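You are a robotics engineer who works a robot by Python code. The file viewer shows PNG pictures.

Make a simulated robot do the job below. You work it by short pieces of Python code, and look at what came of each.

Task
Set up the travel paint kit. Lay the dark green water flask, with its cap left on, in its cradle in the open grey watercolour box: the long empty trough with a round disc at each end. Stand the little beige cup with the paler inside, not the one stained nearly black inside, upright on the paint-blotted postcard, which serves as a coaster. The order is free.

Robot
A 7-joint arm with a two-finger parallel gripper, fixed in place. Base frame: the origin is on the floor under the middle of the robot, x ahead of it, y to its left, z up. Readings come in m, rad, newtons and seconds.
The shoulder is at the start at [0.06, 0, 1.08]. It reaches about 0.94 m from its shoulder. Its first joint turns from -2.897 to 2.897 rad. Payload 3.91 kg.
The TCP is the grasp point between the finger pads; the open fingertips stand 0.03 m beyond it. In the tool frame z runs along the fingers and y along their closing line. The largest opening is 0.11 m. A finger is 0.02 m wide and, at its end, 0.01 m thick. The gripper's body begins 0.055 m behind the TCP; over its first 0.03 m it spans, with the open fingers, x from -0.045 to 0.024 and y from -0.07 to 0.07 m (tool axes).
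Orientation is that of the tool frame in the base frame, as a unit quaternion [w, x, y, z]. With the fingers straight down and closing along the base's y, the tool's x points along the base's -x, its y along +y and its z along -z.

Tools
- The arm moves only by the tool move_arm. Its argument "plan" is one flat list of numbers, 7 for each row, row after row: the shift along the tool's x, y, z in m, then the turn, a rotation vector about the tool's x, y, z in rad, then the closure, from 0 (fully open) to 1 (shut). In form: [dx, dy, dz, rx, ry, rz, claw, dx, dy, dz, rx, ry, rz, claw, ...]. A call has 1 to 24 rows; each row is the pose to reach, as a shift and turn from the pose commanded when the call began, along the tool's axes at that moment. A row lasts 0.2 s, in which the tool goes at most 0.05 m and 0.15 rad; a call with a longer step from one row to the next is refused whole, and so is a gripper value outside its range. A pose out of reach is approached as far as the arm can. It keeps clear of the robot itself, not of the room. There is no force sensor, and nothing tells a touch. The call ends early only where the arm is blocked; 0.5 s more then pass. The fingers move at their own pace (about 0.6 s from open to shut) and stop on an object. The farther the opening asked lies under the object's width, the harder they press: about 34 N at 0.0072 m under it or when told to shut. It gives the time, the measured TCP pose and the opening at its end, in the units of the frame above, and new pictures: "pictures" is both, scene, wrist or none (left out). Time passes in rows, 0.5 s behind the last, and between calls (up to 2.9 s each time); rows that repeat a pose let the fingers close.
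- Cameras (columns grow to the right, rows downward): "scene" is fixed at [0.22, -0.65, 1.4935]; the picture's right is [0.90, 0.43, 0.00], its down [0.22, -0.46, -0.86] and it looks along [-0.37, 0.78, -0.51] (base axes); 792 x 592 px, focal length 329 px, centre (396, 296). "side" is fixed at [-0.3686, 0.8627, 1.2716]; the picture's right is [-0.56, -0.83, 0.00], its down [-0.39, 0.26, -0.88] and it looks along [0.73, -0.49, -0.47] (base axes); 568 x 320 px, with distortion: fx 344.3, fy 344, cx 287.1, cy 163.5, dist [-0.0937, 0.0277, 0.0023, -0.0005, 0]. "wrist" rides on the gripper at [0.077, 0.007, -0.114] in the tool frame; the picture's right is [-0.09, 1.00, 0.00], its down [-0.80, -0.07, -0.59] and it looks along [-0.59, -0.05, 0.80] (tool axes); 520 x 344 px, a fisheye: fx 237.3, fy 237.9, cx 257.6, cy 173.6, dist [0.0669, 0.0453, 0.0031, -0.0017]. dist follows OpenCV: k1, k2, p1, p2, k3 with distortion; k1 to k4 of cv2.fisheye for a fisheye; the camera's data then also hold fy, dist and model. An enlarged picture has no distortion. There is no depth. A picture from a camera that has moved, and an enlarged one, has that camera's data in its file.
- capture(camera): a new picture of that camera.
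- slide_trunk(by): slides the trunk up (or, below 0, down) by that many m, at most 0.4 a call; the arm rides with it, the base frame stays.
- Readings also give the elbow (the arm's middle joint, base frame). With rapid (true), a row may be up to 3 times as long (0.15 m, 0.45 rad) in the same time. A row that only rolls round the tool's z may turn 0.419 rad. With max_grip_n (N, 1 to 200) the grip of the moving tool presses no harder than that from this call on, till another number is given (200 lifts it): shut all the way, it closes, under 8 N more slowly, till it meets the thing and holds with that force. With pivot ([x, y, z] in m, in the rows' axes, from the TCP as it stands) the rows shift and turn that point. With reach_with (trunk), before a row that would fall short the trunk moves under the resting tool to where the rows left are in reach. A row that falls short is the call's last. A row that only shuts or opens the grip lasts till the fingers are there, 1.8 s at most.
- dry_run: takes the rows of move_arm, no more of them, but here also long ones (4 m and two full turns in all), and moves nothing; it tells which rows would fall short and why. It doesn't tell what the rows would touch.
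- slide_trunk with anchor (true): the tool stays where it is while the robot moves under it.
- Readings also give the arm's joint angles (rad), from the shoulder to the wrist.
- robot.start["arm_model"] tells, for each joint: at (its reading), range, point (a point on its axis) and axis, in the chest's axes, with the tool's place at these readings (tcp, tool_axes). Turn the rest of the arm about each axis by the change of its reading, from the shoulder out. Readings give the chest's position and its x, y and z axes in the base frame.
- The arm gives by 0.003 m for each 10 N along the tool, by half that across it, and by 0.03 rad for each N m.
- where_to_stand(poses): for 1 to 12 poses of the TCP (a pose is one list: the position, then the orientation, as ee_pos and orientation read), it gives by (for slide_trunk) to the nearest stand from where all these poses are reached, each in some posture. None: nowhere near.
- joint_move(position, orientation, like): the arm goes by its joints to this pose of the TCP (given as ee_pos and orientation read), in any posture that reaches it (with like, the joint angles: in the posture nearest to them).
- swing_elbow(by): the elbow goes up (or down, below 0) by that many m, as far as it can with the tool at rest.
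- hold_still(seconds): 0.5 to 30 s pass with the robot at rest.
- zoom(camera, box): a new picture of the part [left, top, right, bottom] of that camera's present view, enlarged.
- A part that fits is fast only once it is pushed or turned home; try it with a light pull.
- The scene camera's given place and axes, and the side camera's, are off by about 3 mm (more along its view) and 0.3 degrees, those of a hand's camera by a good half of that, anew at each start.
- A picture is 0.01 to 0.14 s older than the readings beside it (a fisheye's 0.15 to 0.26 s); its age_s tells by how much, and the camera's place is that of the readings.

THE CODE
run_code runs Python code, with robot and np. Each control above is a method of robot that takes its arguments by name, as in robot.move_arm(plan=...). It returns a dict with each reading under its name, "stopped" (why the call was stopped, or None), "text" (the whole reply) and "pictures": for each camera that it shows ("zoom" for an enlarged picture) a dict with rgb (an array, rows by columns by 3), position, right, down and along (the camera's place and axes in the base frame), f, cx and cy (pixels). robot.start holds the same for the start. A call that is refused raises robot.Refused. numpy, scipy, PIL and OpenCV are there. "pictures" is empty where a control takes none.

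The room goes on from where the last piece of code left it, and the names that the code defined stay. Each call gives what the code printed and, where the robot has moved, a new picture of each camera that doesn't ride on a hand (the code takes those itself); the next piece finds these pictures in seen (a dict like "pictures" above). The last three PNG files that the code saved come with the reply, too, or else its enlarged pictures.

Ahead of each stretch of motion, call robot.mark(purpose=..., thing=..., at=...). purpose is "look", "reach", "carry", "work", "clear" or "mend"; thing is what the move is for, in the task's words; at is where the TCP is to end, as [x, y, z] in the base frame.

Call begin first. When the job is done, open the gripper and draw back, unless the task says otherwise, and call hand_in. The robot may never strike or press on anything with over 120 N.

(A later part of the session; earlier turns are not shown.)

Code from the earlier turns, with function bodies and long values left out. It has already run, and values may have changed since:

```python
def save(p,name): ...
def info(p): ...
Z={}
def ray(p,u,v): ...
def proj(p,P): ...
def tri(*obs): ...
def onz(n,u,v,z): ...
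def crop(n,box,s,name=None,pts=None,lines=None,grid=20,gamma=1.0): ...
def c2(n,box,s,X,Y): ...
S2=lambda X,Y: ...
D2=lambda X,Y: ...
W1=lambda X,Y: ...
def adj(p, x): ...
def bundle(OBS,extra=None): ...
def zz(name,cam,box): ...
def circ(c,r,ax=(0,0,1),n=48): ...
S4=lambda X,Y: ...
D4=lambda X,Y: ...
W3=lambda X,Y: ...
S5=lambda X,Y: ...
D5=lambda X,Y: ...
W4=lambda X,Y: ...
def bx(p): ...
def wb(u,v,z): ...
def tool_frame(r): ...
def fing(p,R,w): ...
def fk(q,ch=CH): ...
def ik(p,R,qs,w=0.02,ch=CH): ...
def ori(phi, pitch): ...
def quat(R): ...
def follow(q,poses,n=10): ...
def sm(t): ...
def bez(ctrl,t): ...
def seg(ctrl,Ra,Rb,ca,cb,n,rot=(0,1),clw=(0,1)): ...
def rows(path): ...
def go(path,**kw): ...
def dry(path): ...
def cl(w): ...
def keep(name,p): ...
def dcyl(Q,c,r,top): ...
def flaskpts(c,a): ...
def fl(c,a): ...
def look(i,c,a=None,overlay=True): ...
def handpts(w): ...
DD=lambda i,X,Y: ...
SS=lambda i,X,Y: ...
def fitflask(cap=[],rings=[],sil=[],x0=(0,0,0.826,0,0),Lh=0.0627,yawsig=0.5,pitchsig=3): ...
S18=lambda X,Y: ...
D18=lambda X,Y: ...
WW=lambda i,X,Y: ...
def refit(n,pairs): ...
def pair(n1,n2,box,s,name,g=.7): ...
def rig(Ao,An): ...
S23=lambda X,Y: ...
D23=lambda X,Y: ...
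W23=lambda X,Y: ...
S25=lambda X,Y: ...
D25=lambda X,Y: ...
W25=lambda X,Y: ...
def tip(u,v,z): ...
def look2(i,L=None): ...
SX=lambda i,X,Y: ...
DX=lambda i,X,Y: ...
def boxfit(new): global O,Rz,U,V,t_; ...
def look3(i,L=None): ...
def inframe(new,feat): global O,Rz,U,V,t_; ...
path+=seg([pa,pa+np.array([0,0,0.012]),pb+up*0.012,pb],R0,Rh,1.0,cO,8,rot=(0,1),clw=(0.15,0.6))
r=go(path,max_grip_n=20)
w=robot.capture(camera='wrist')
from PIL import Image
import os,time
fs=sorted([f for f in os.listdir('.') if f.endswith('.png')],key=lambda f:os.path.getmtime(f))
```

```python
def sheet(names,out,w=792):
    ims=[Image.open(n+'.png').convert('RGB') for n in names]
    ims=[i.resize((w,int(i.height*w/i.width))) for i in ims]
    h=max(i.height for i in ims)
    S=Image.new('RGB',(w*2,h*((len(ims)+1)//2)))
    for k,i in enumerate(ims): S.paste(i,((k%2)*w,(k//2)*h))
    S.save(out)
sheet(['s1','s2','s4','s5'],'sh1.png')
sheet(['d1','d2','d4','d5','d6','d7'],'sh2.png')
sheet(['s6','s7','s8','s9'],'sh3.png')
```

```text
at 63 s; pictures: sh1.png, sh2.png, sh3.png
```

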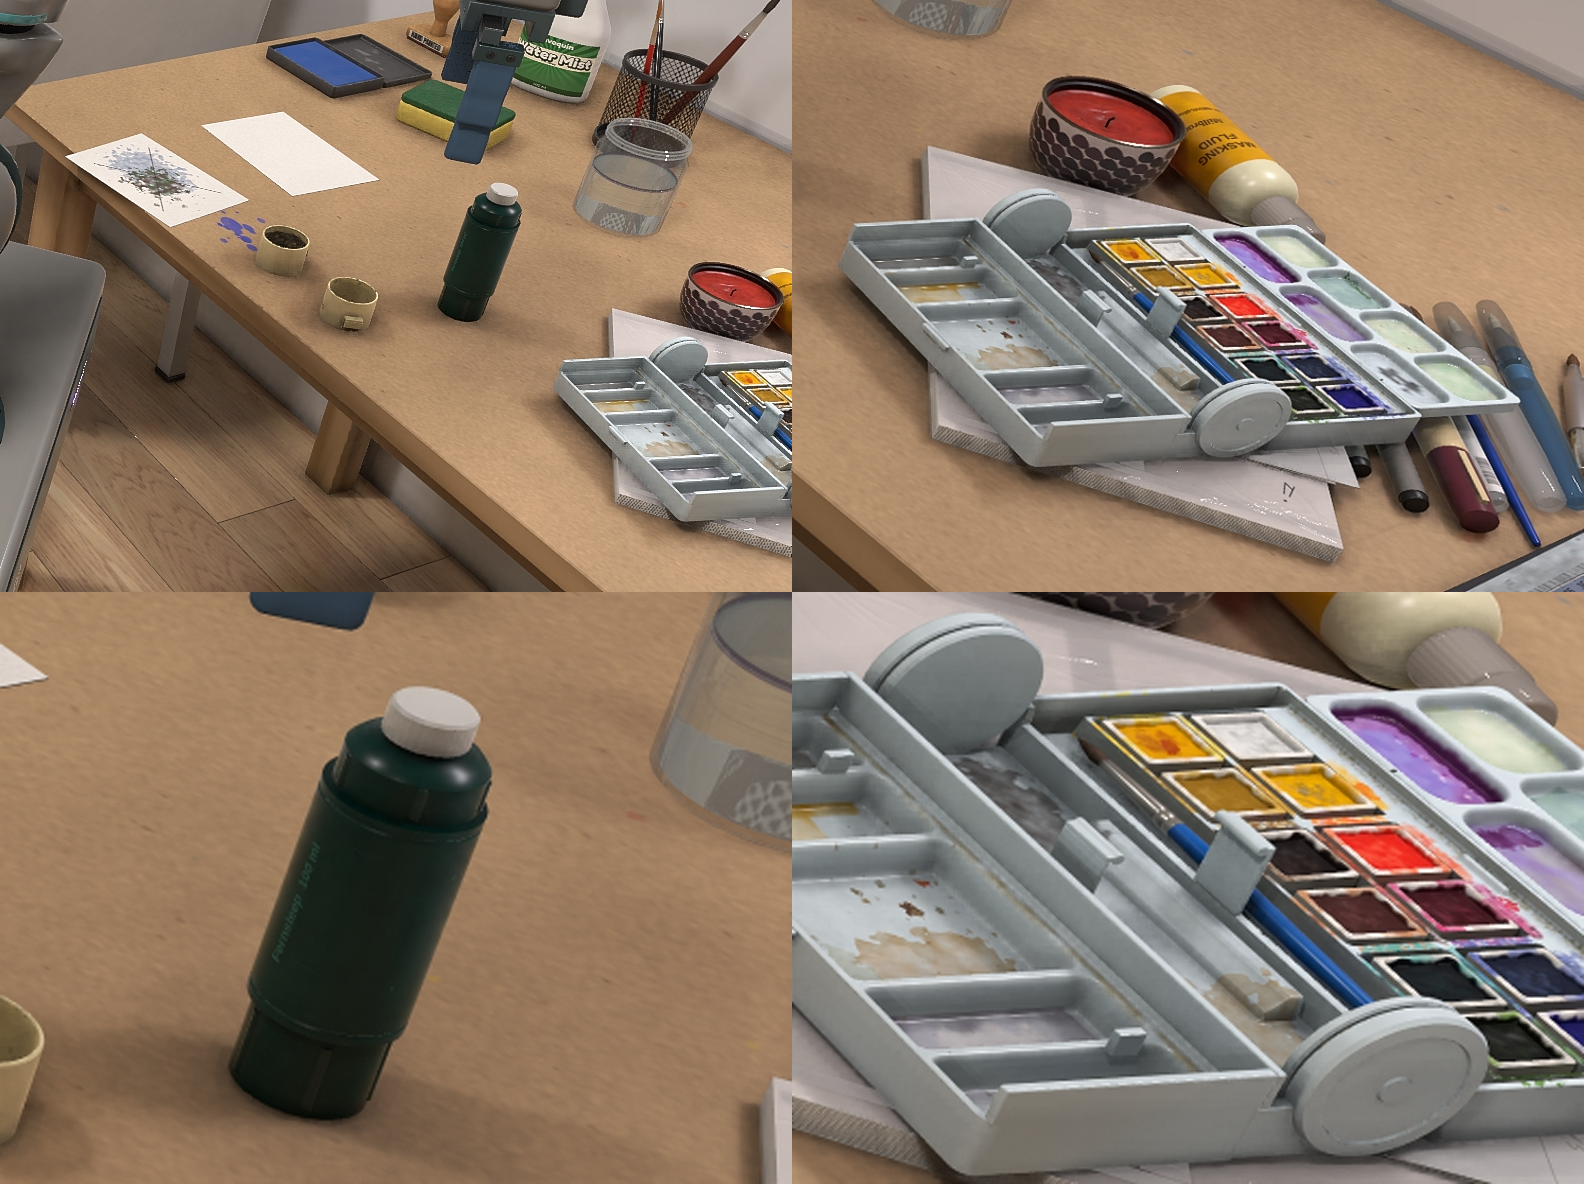

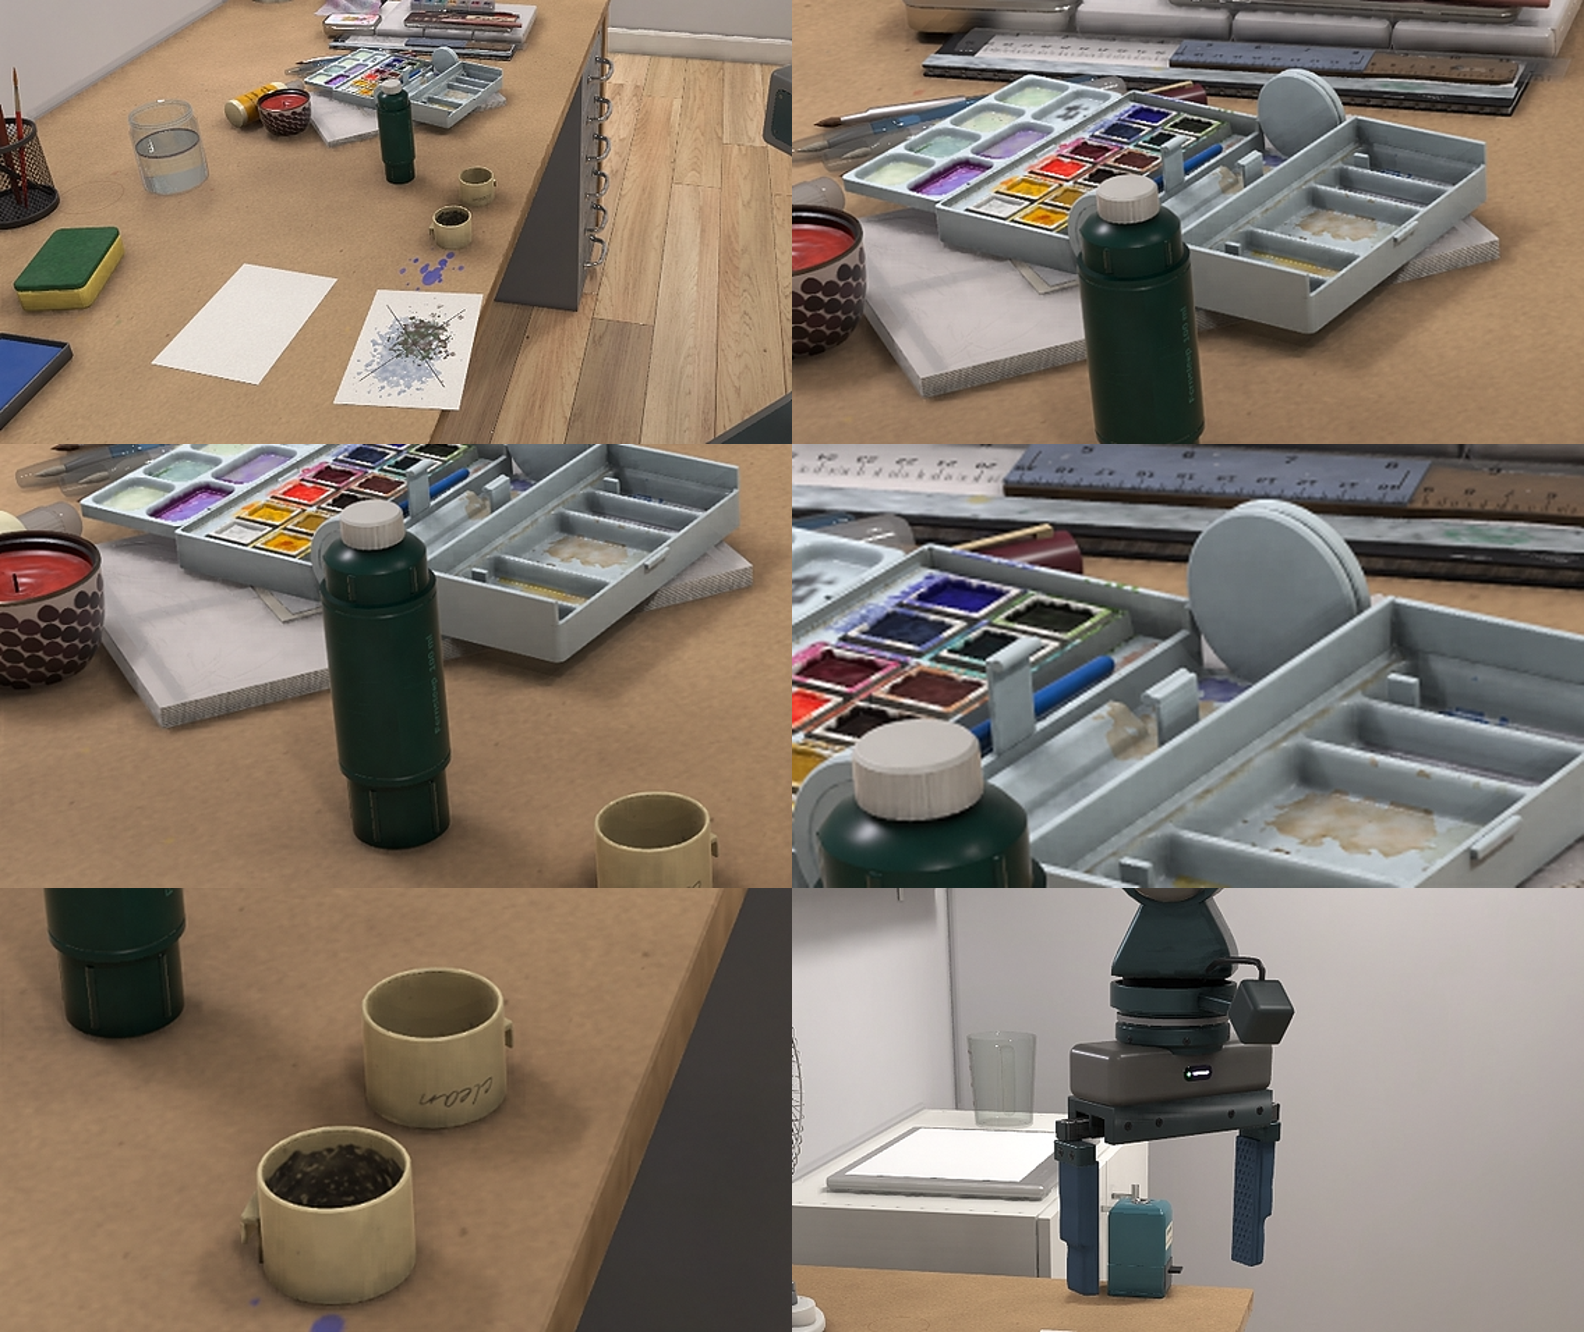

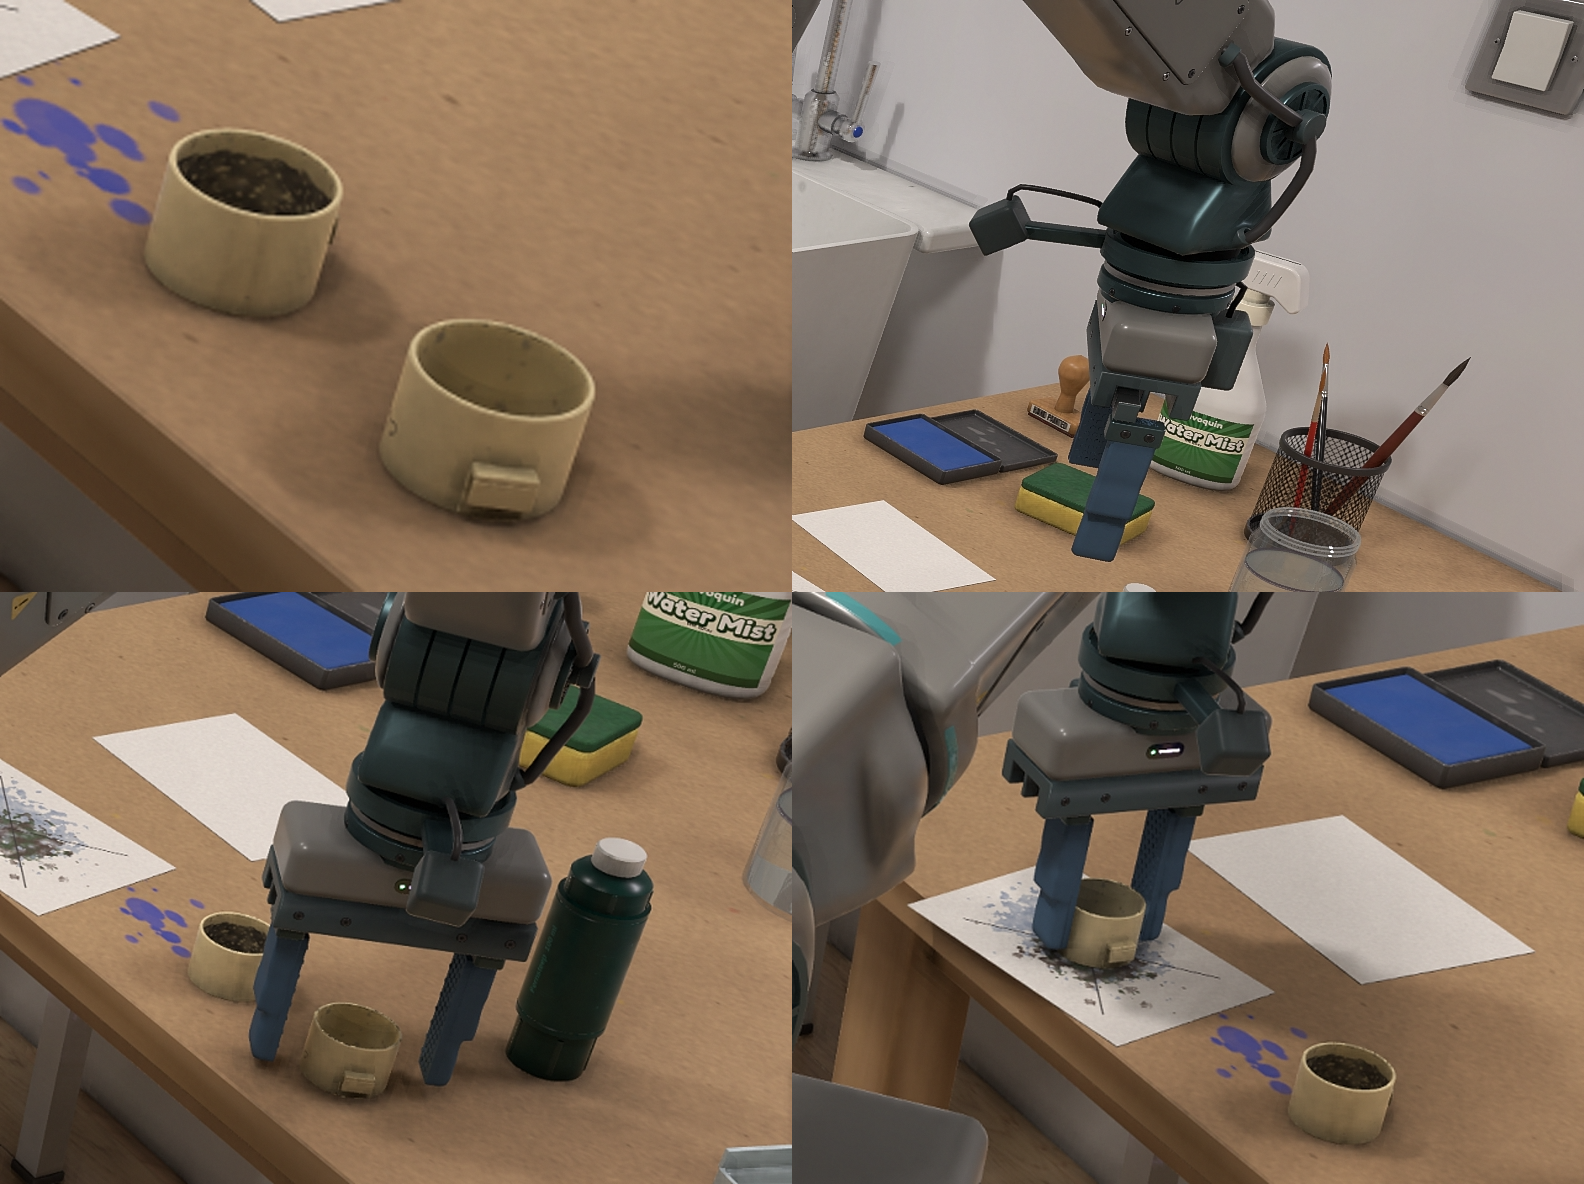

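```python
sheet(['s16','s17','s18','s19','s21','s22'],'sh1.png')
sheet(['d16','d17','d18','d19','d21','d22','d23','d24'],'sh2.png')
sheet(['s23','s24','s25','s26','s27','s28'],'sh3.png')
```

```text
at 63 s; pictures: sh1.png, sh2.png, sh3.png
```

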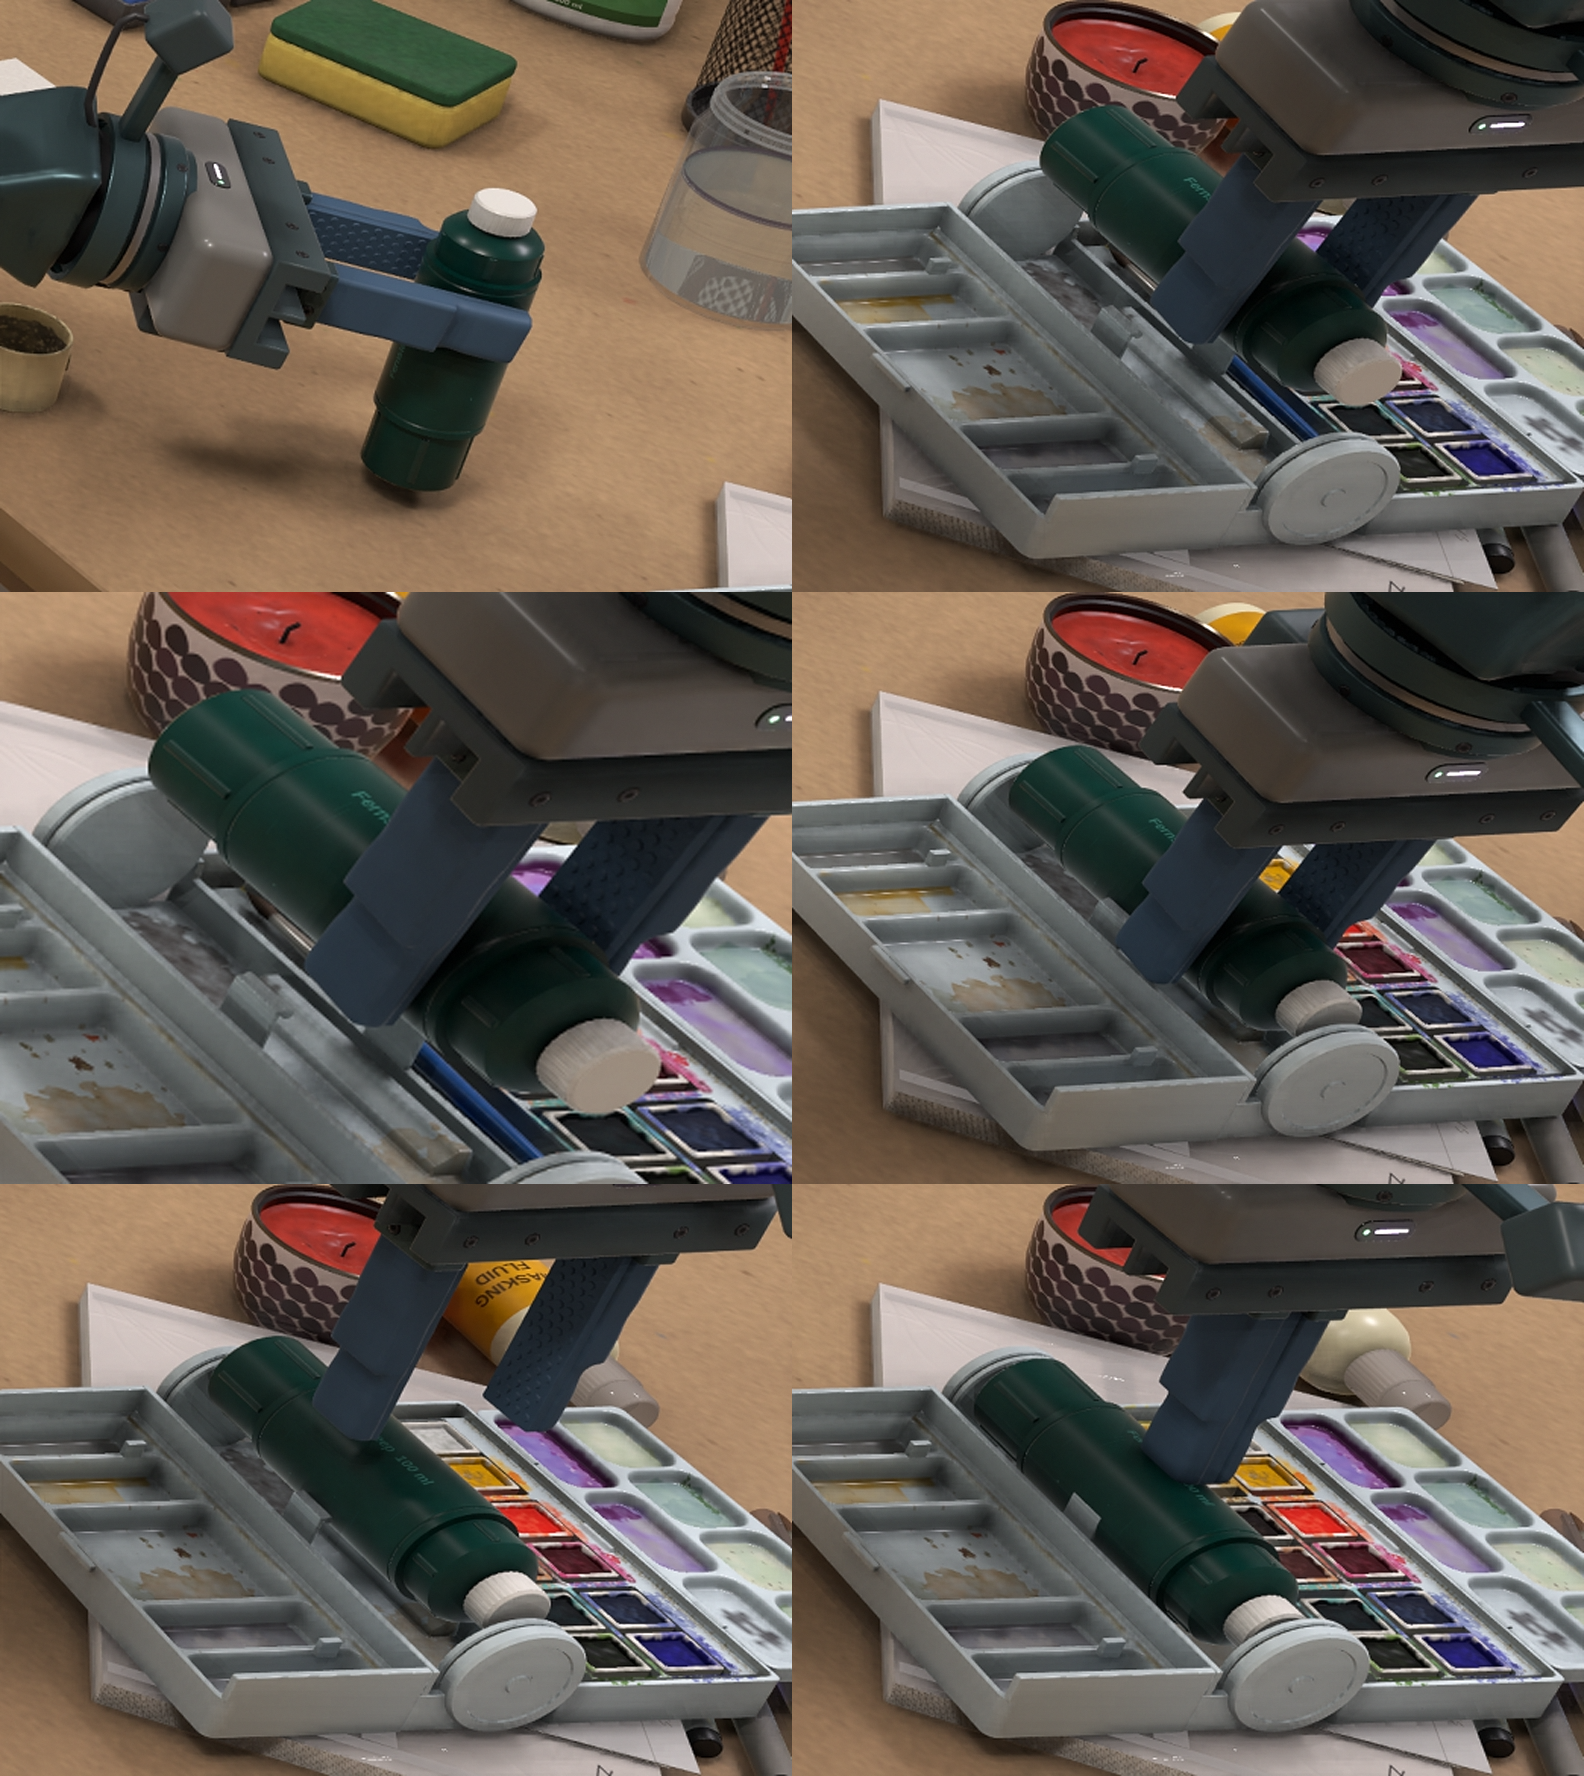

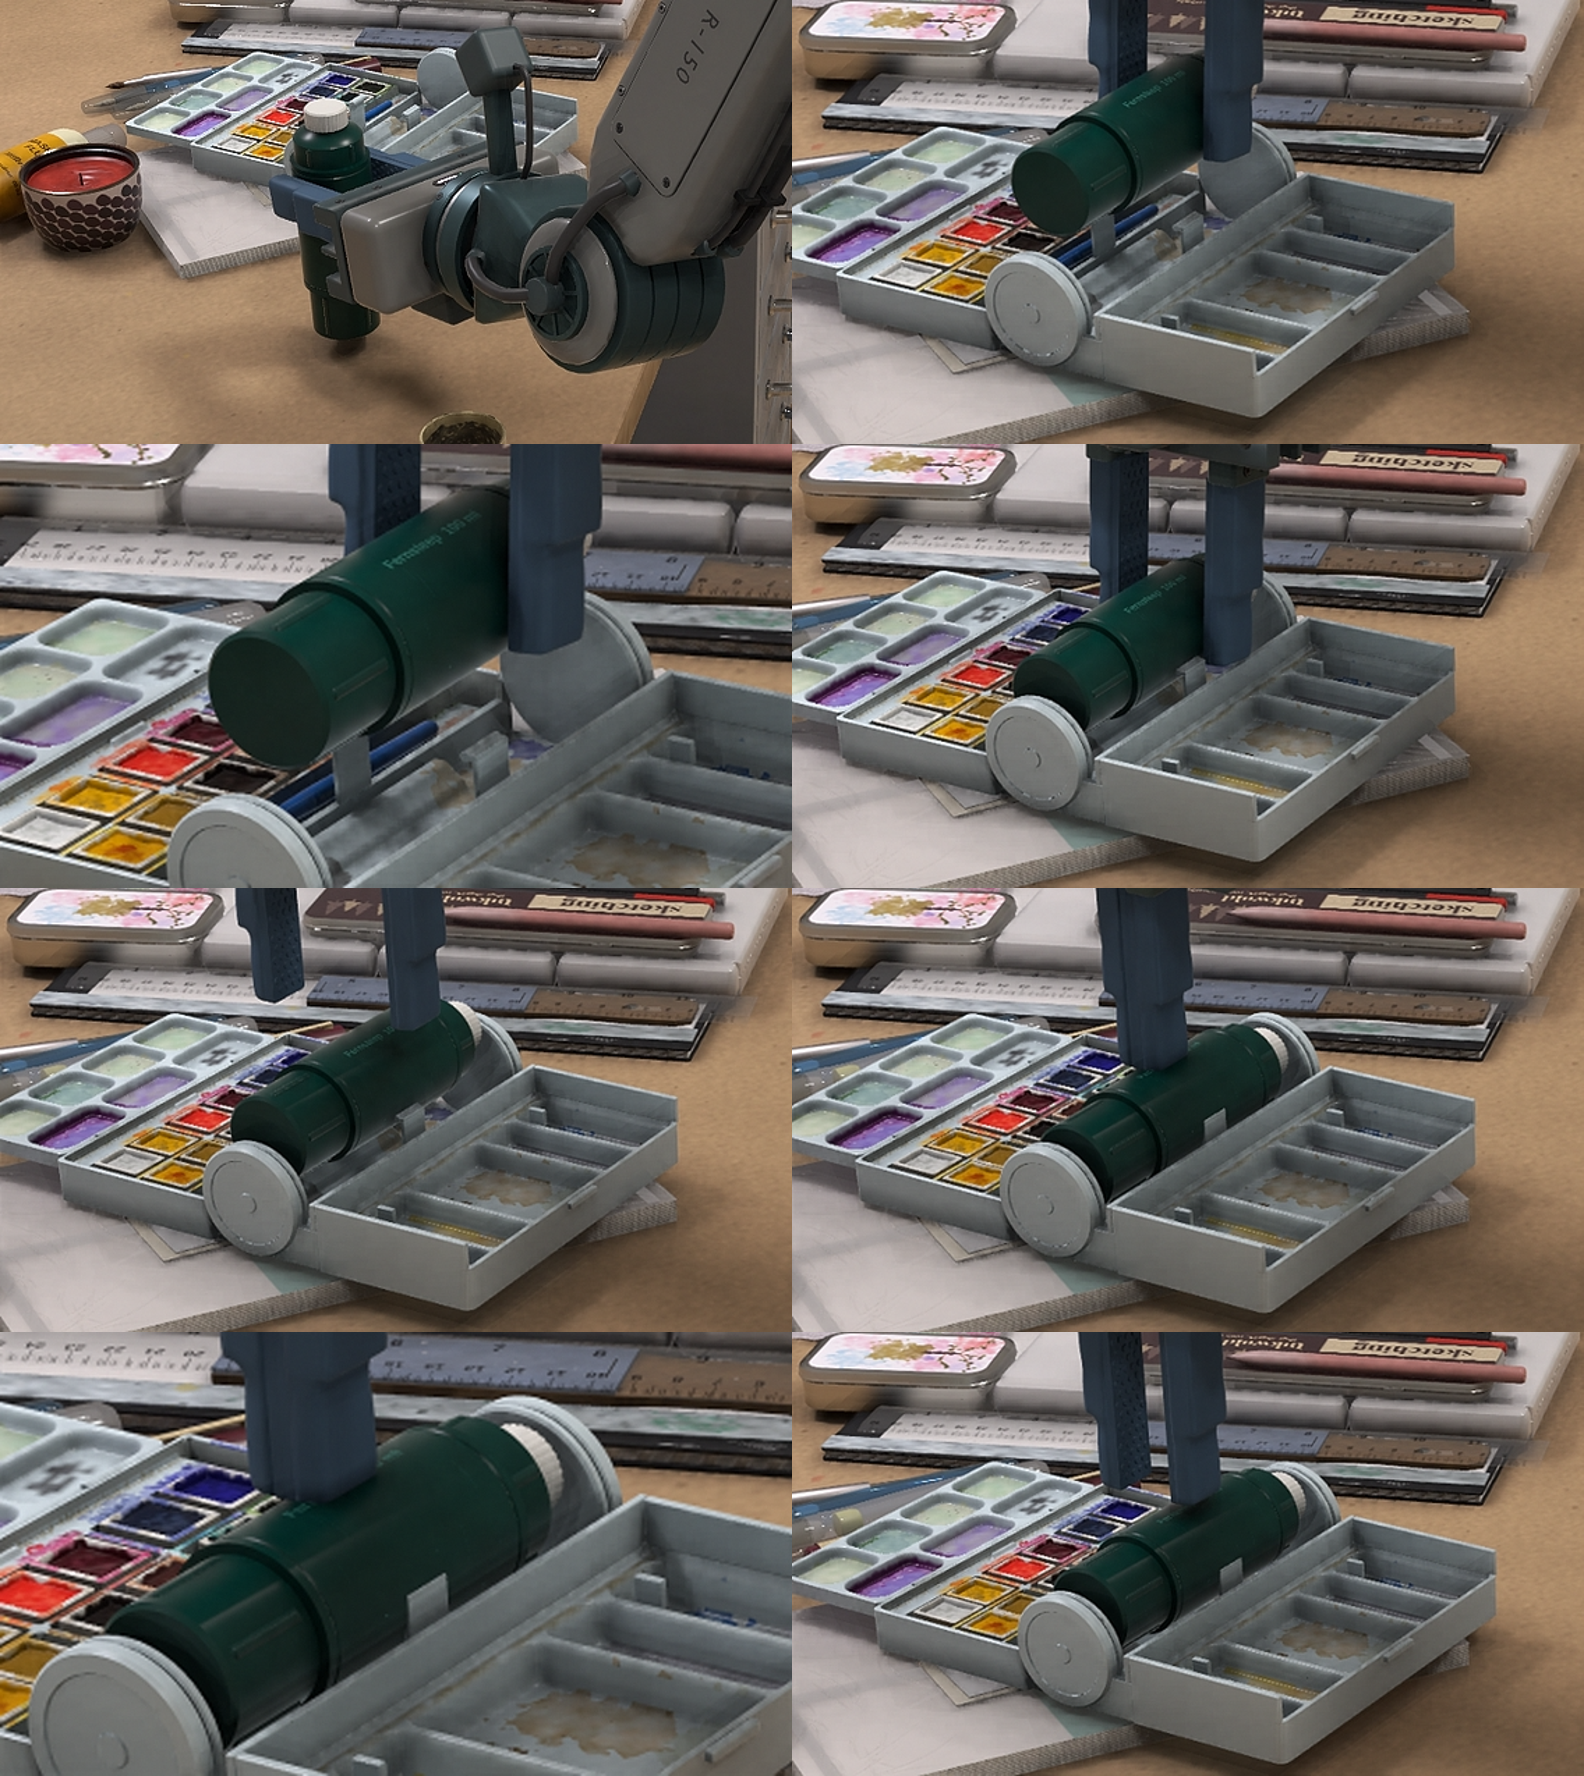

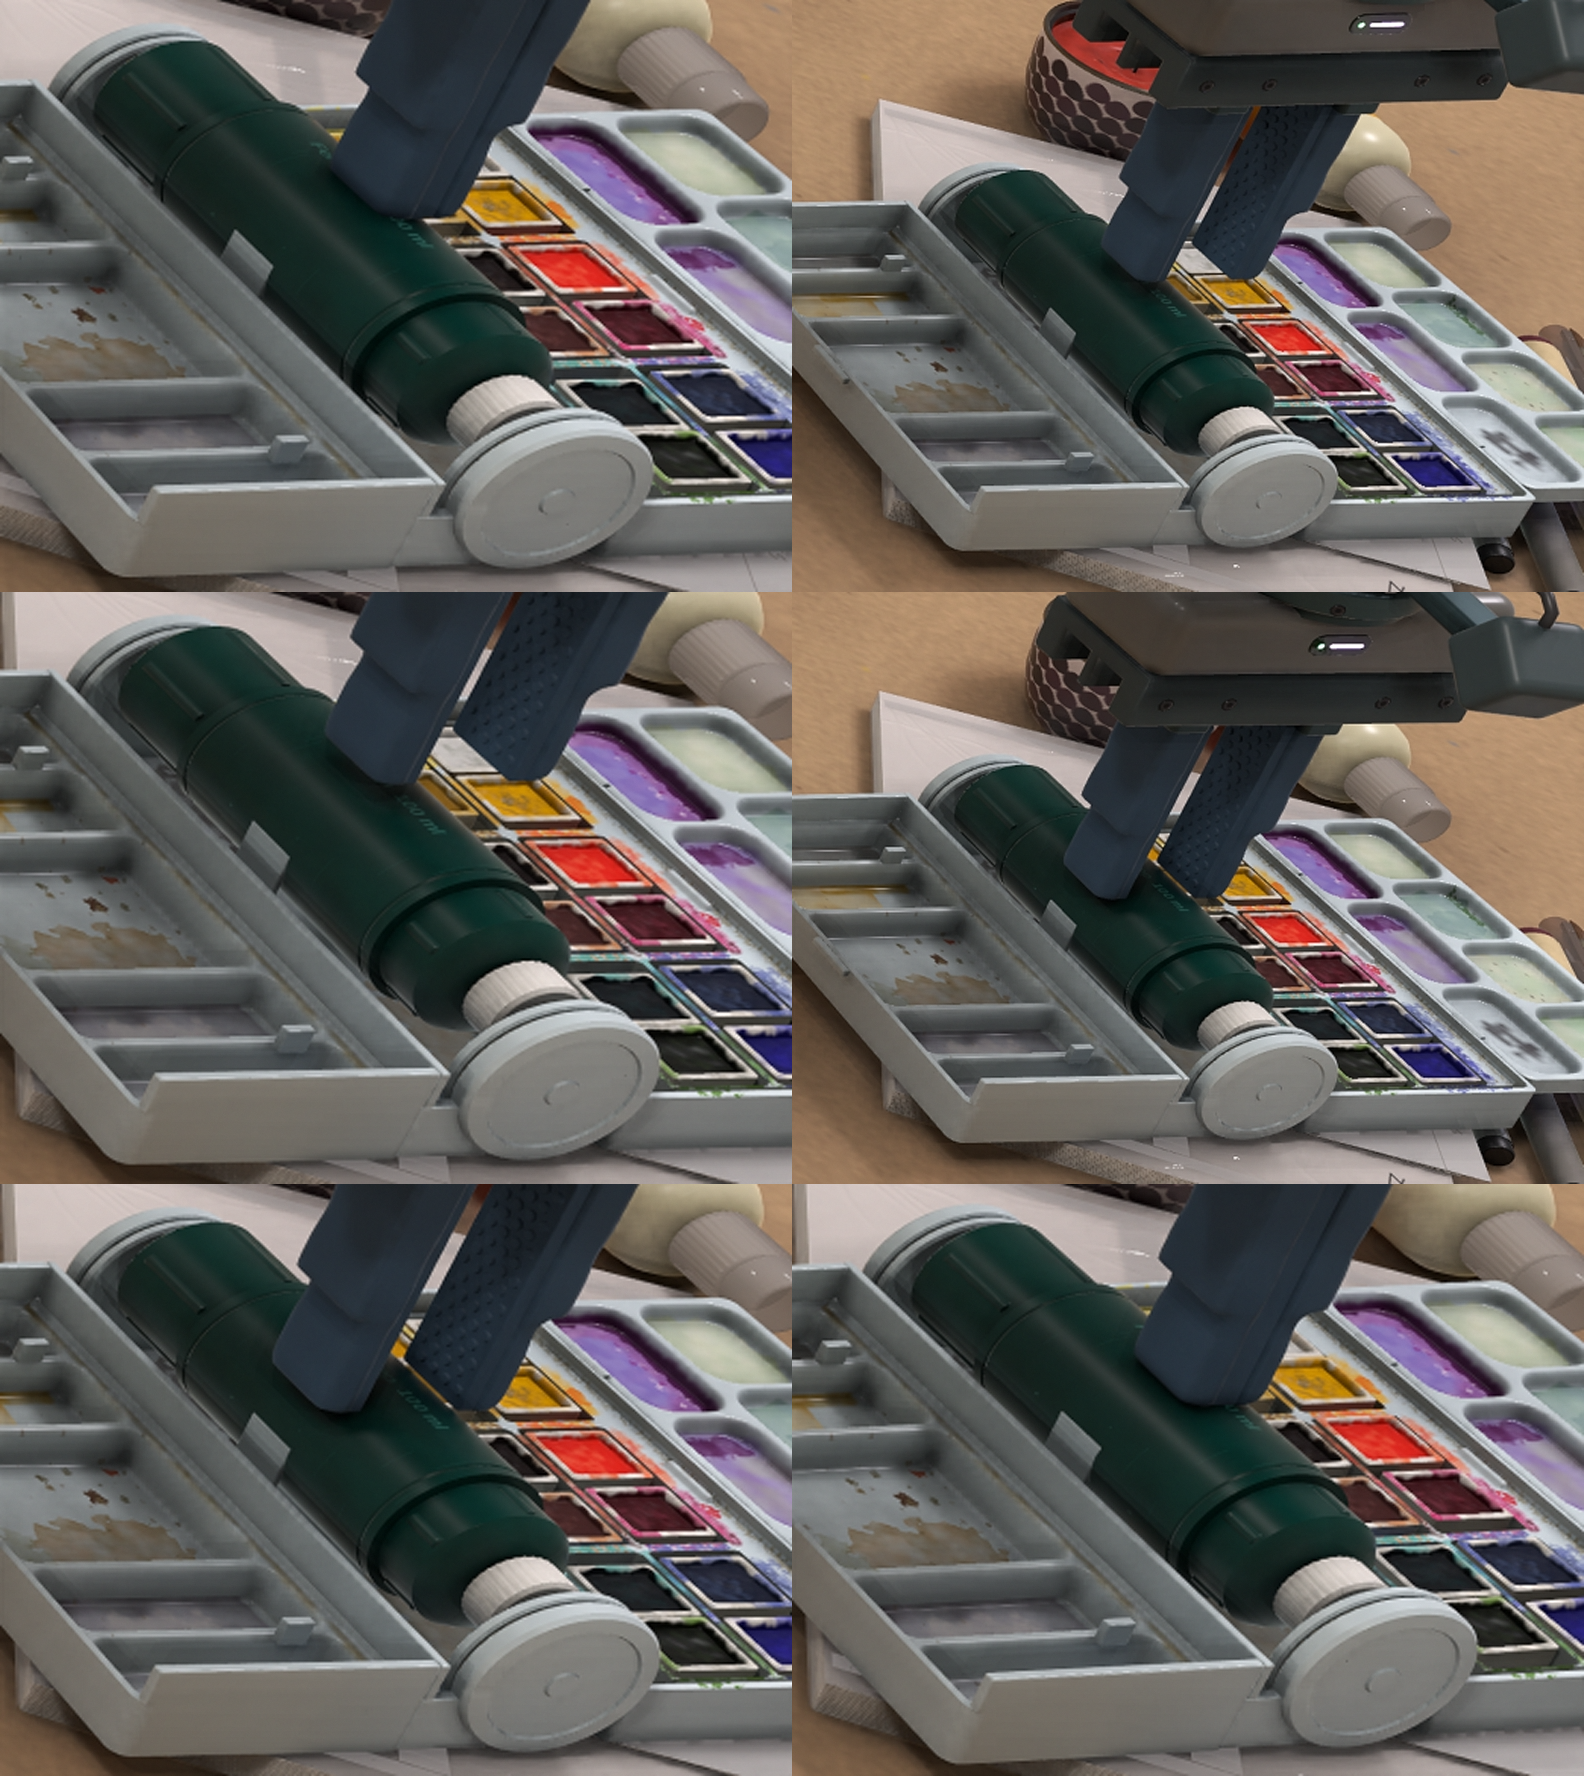

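```python
sheet(['s30','s31','s32','s33','s34','s35'],'sh1.png')
sheet(['d25','d27','d28','d30','d32','d34','d35','d37'],'sh2.png')
sheet(['s36','s37','s38','s39','d38','d39'],'sh3.png')
```

```text
at 63 s; pictures: sh1.png, sh2.png, sh3.png
```

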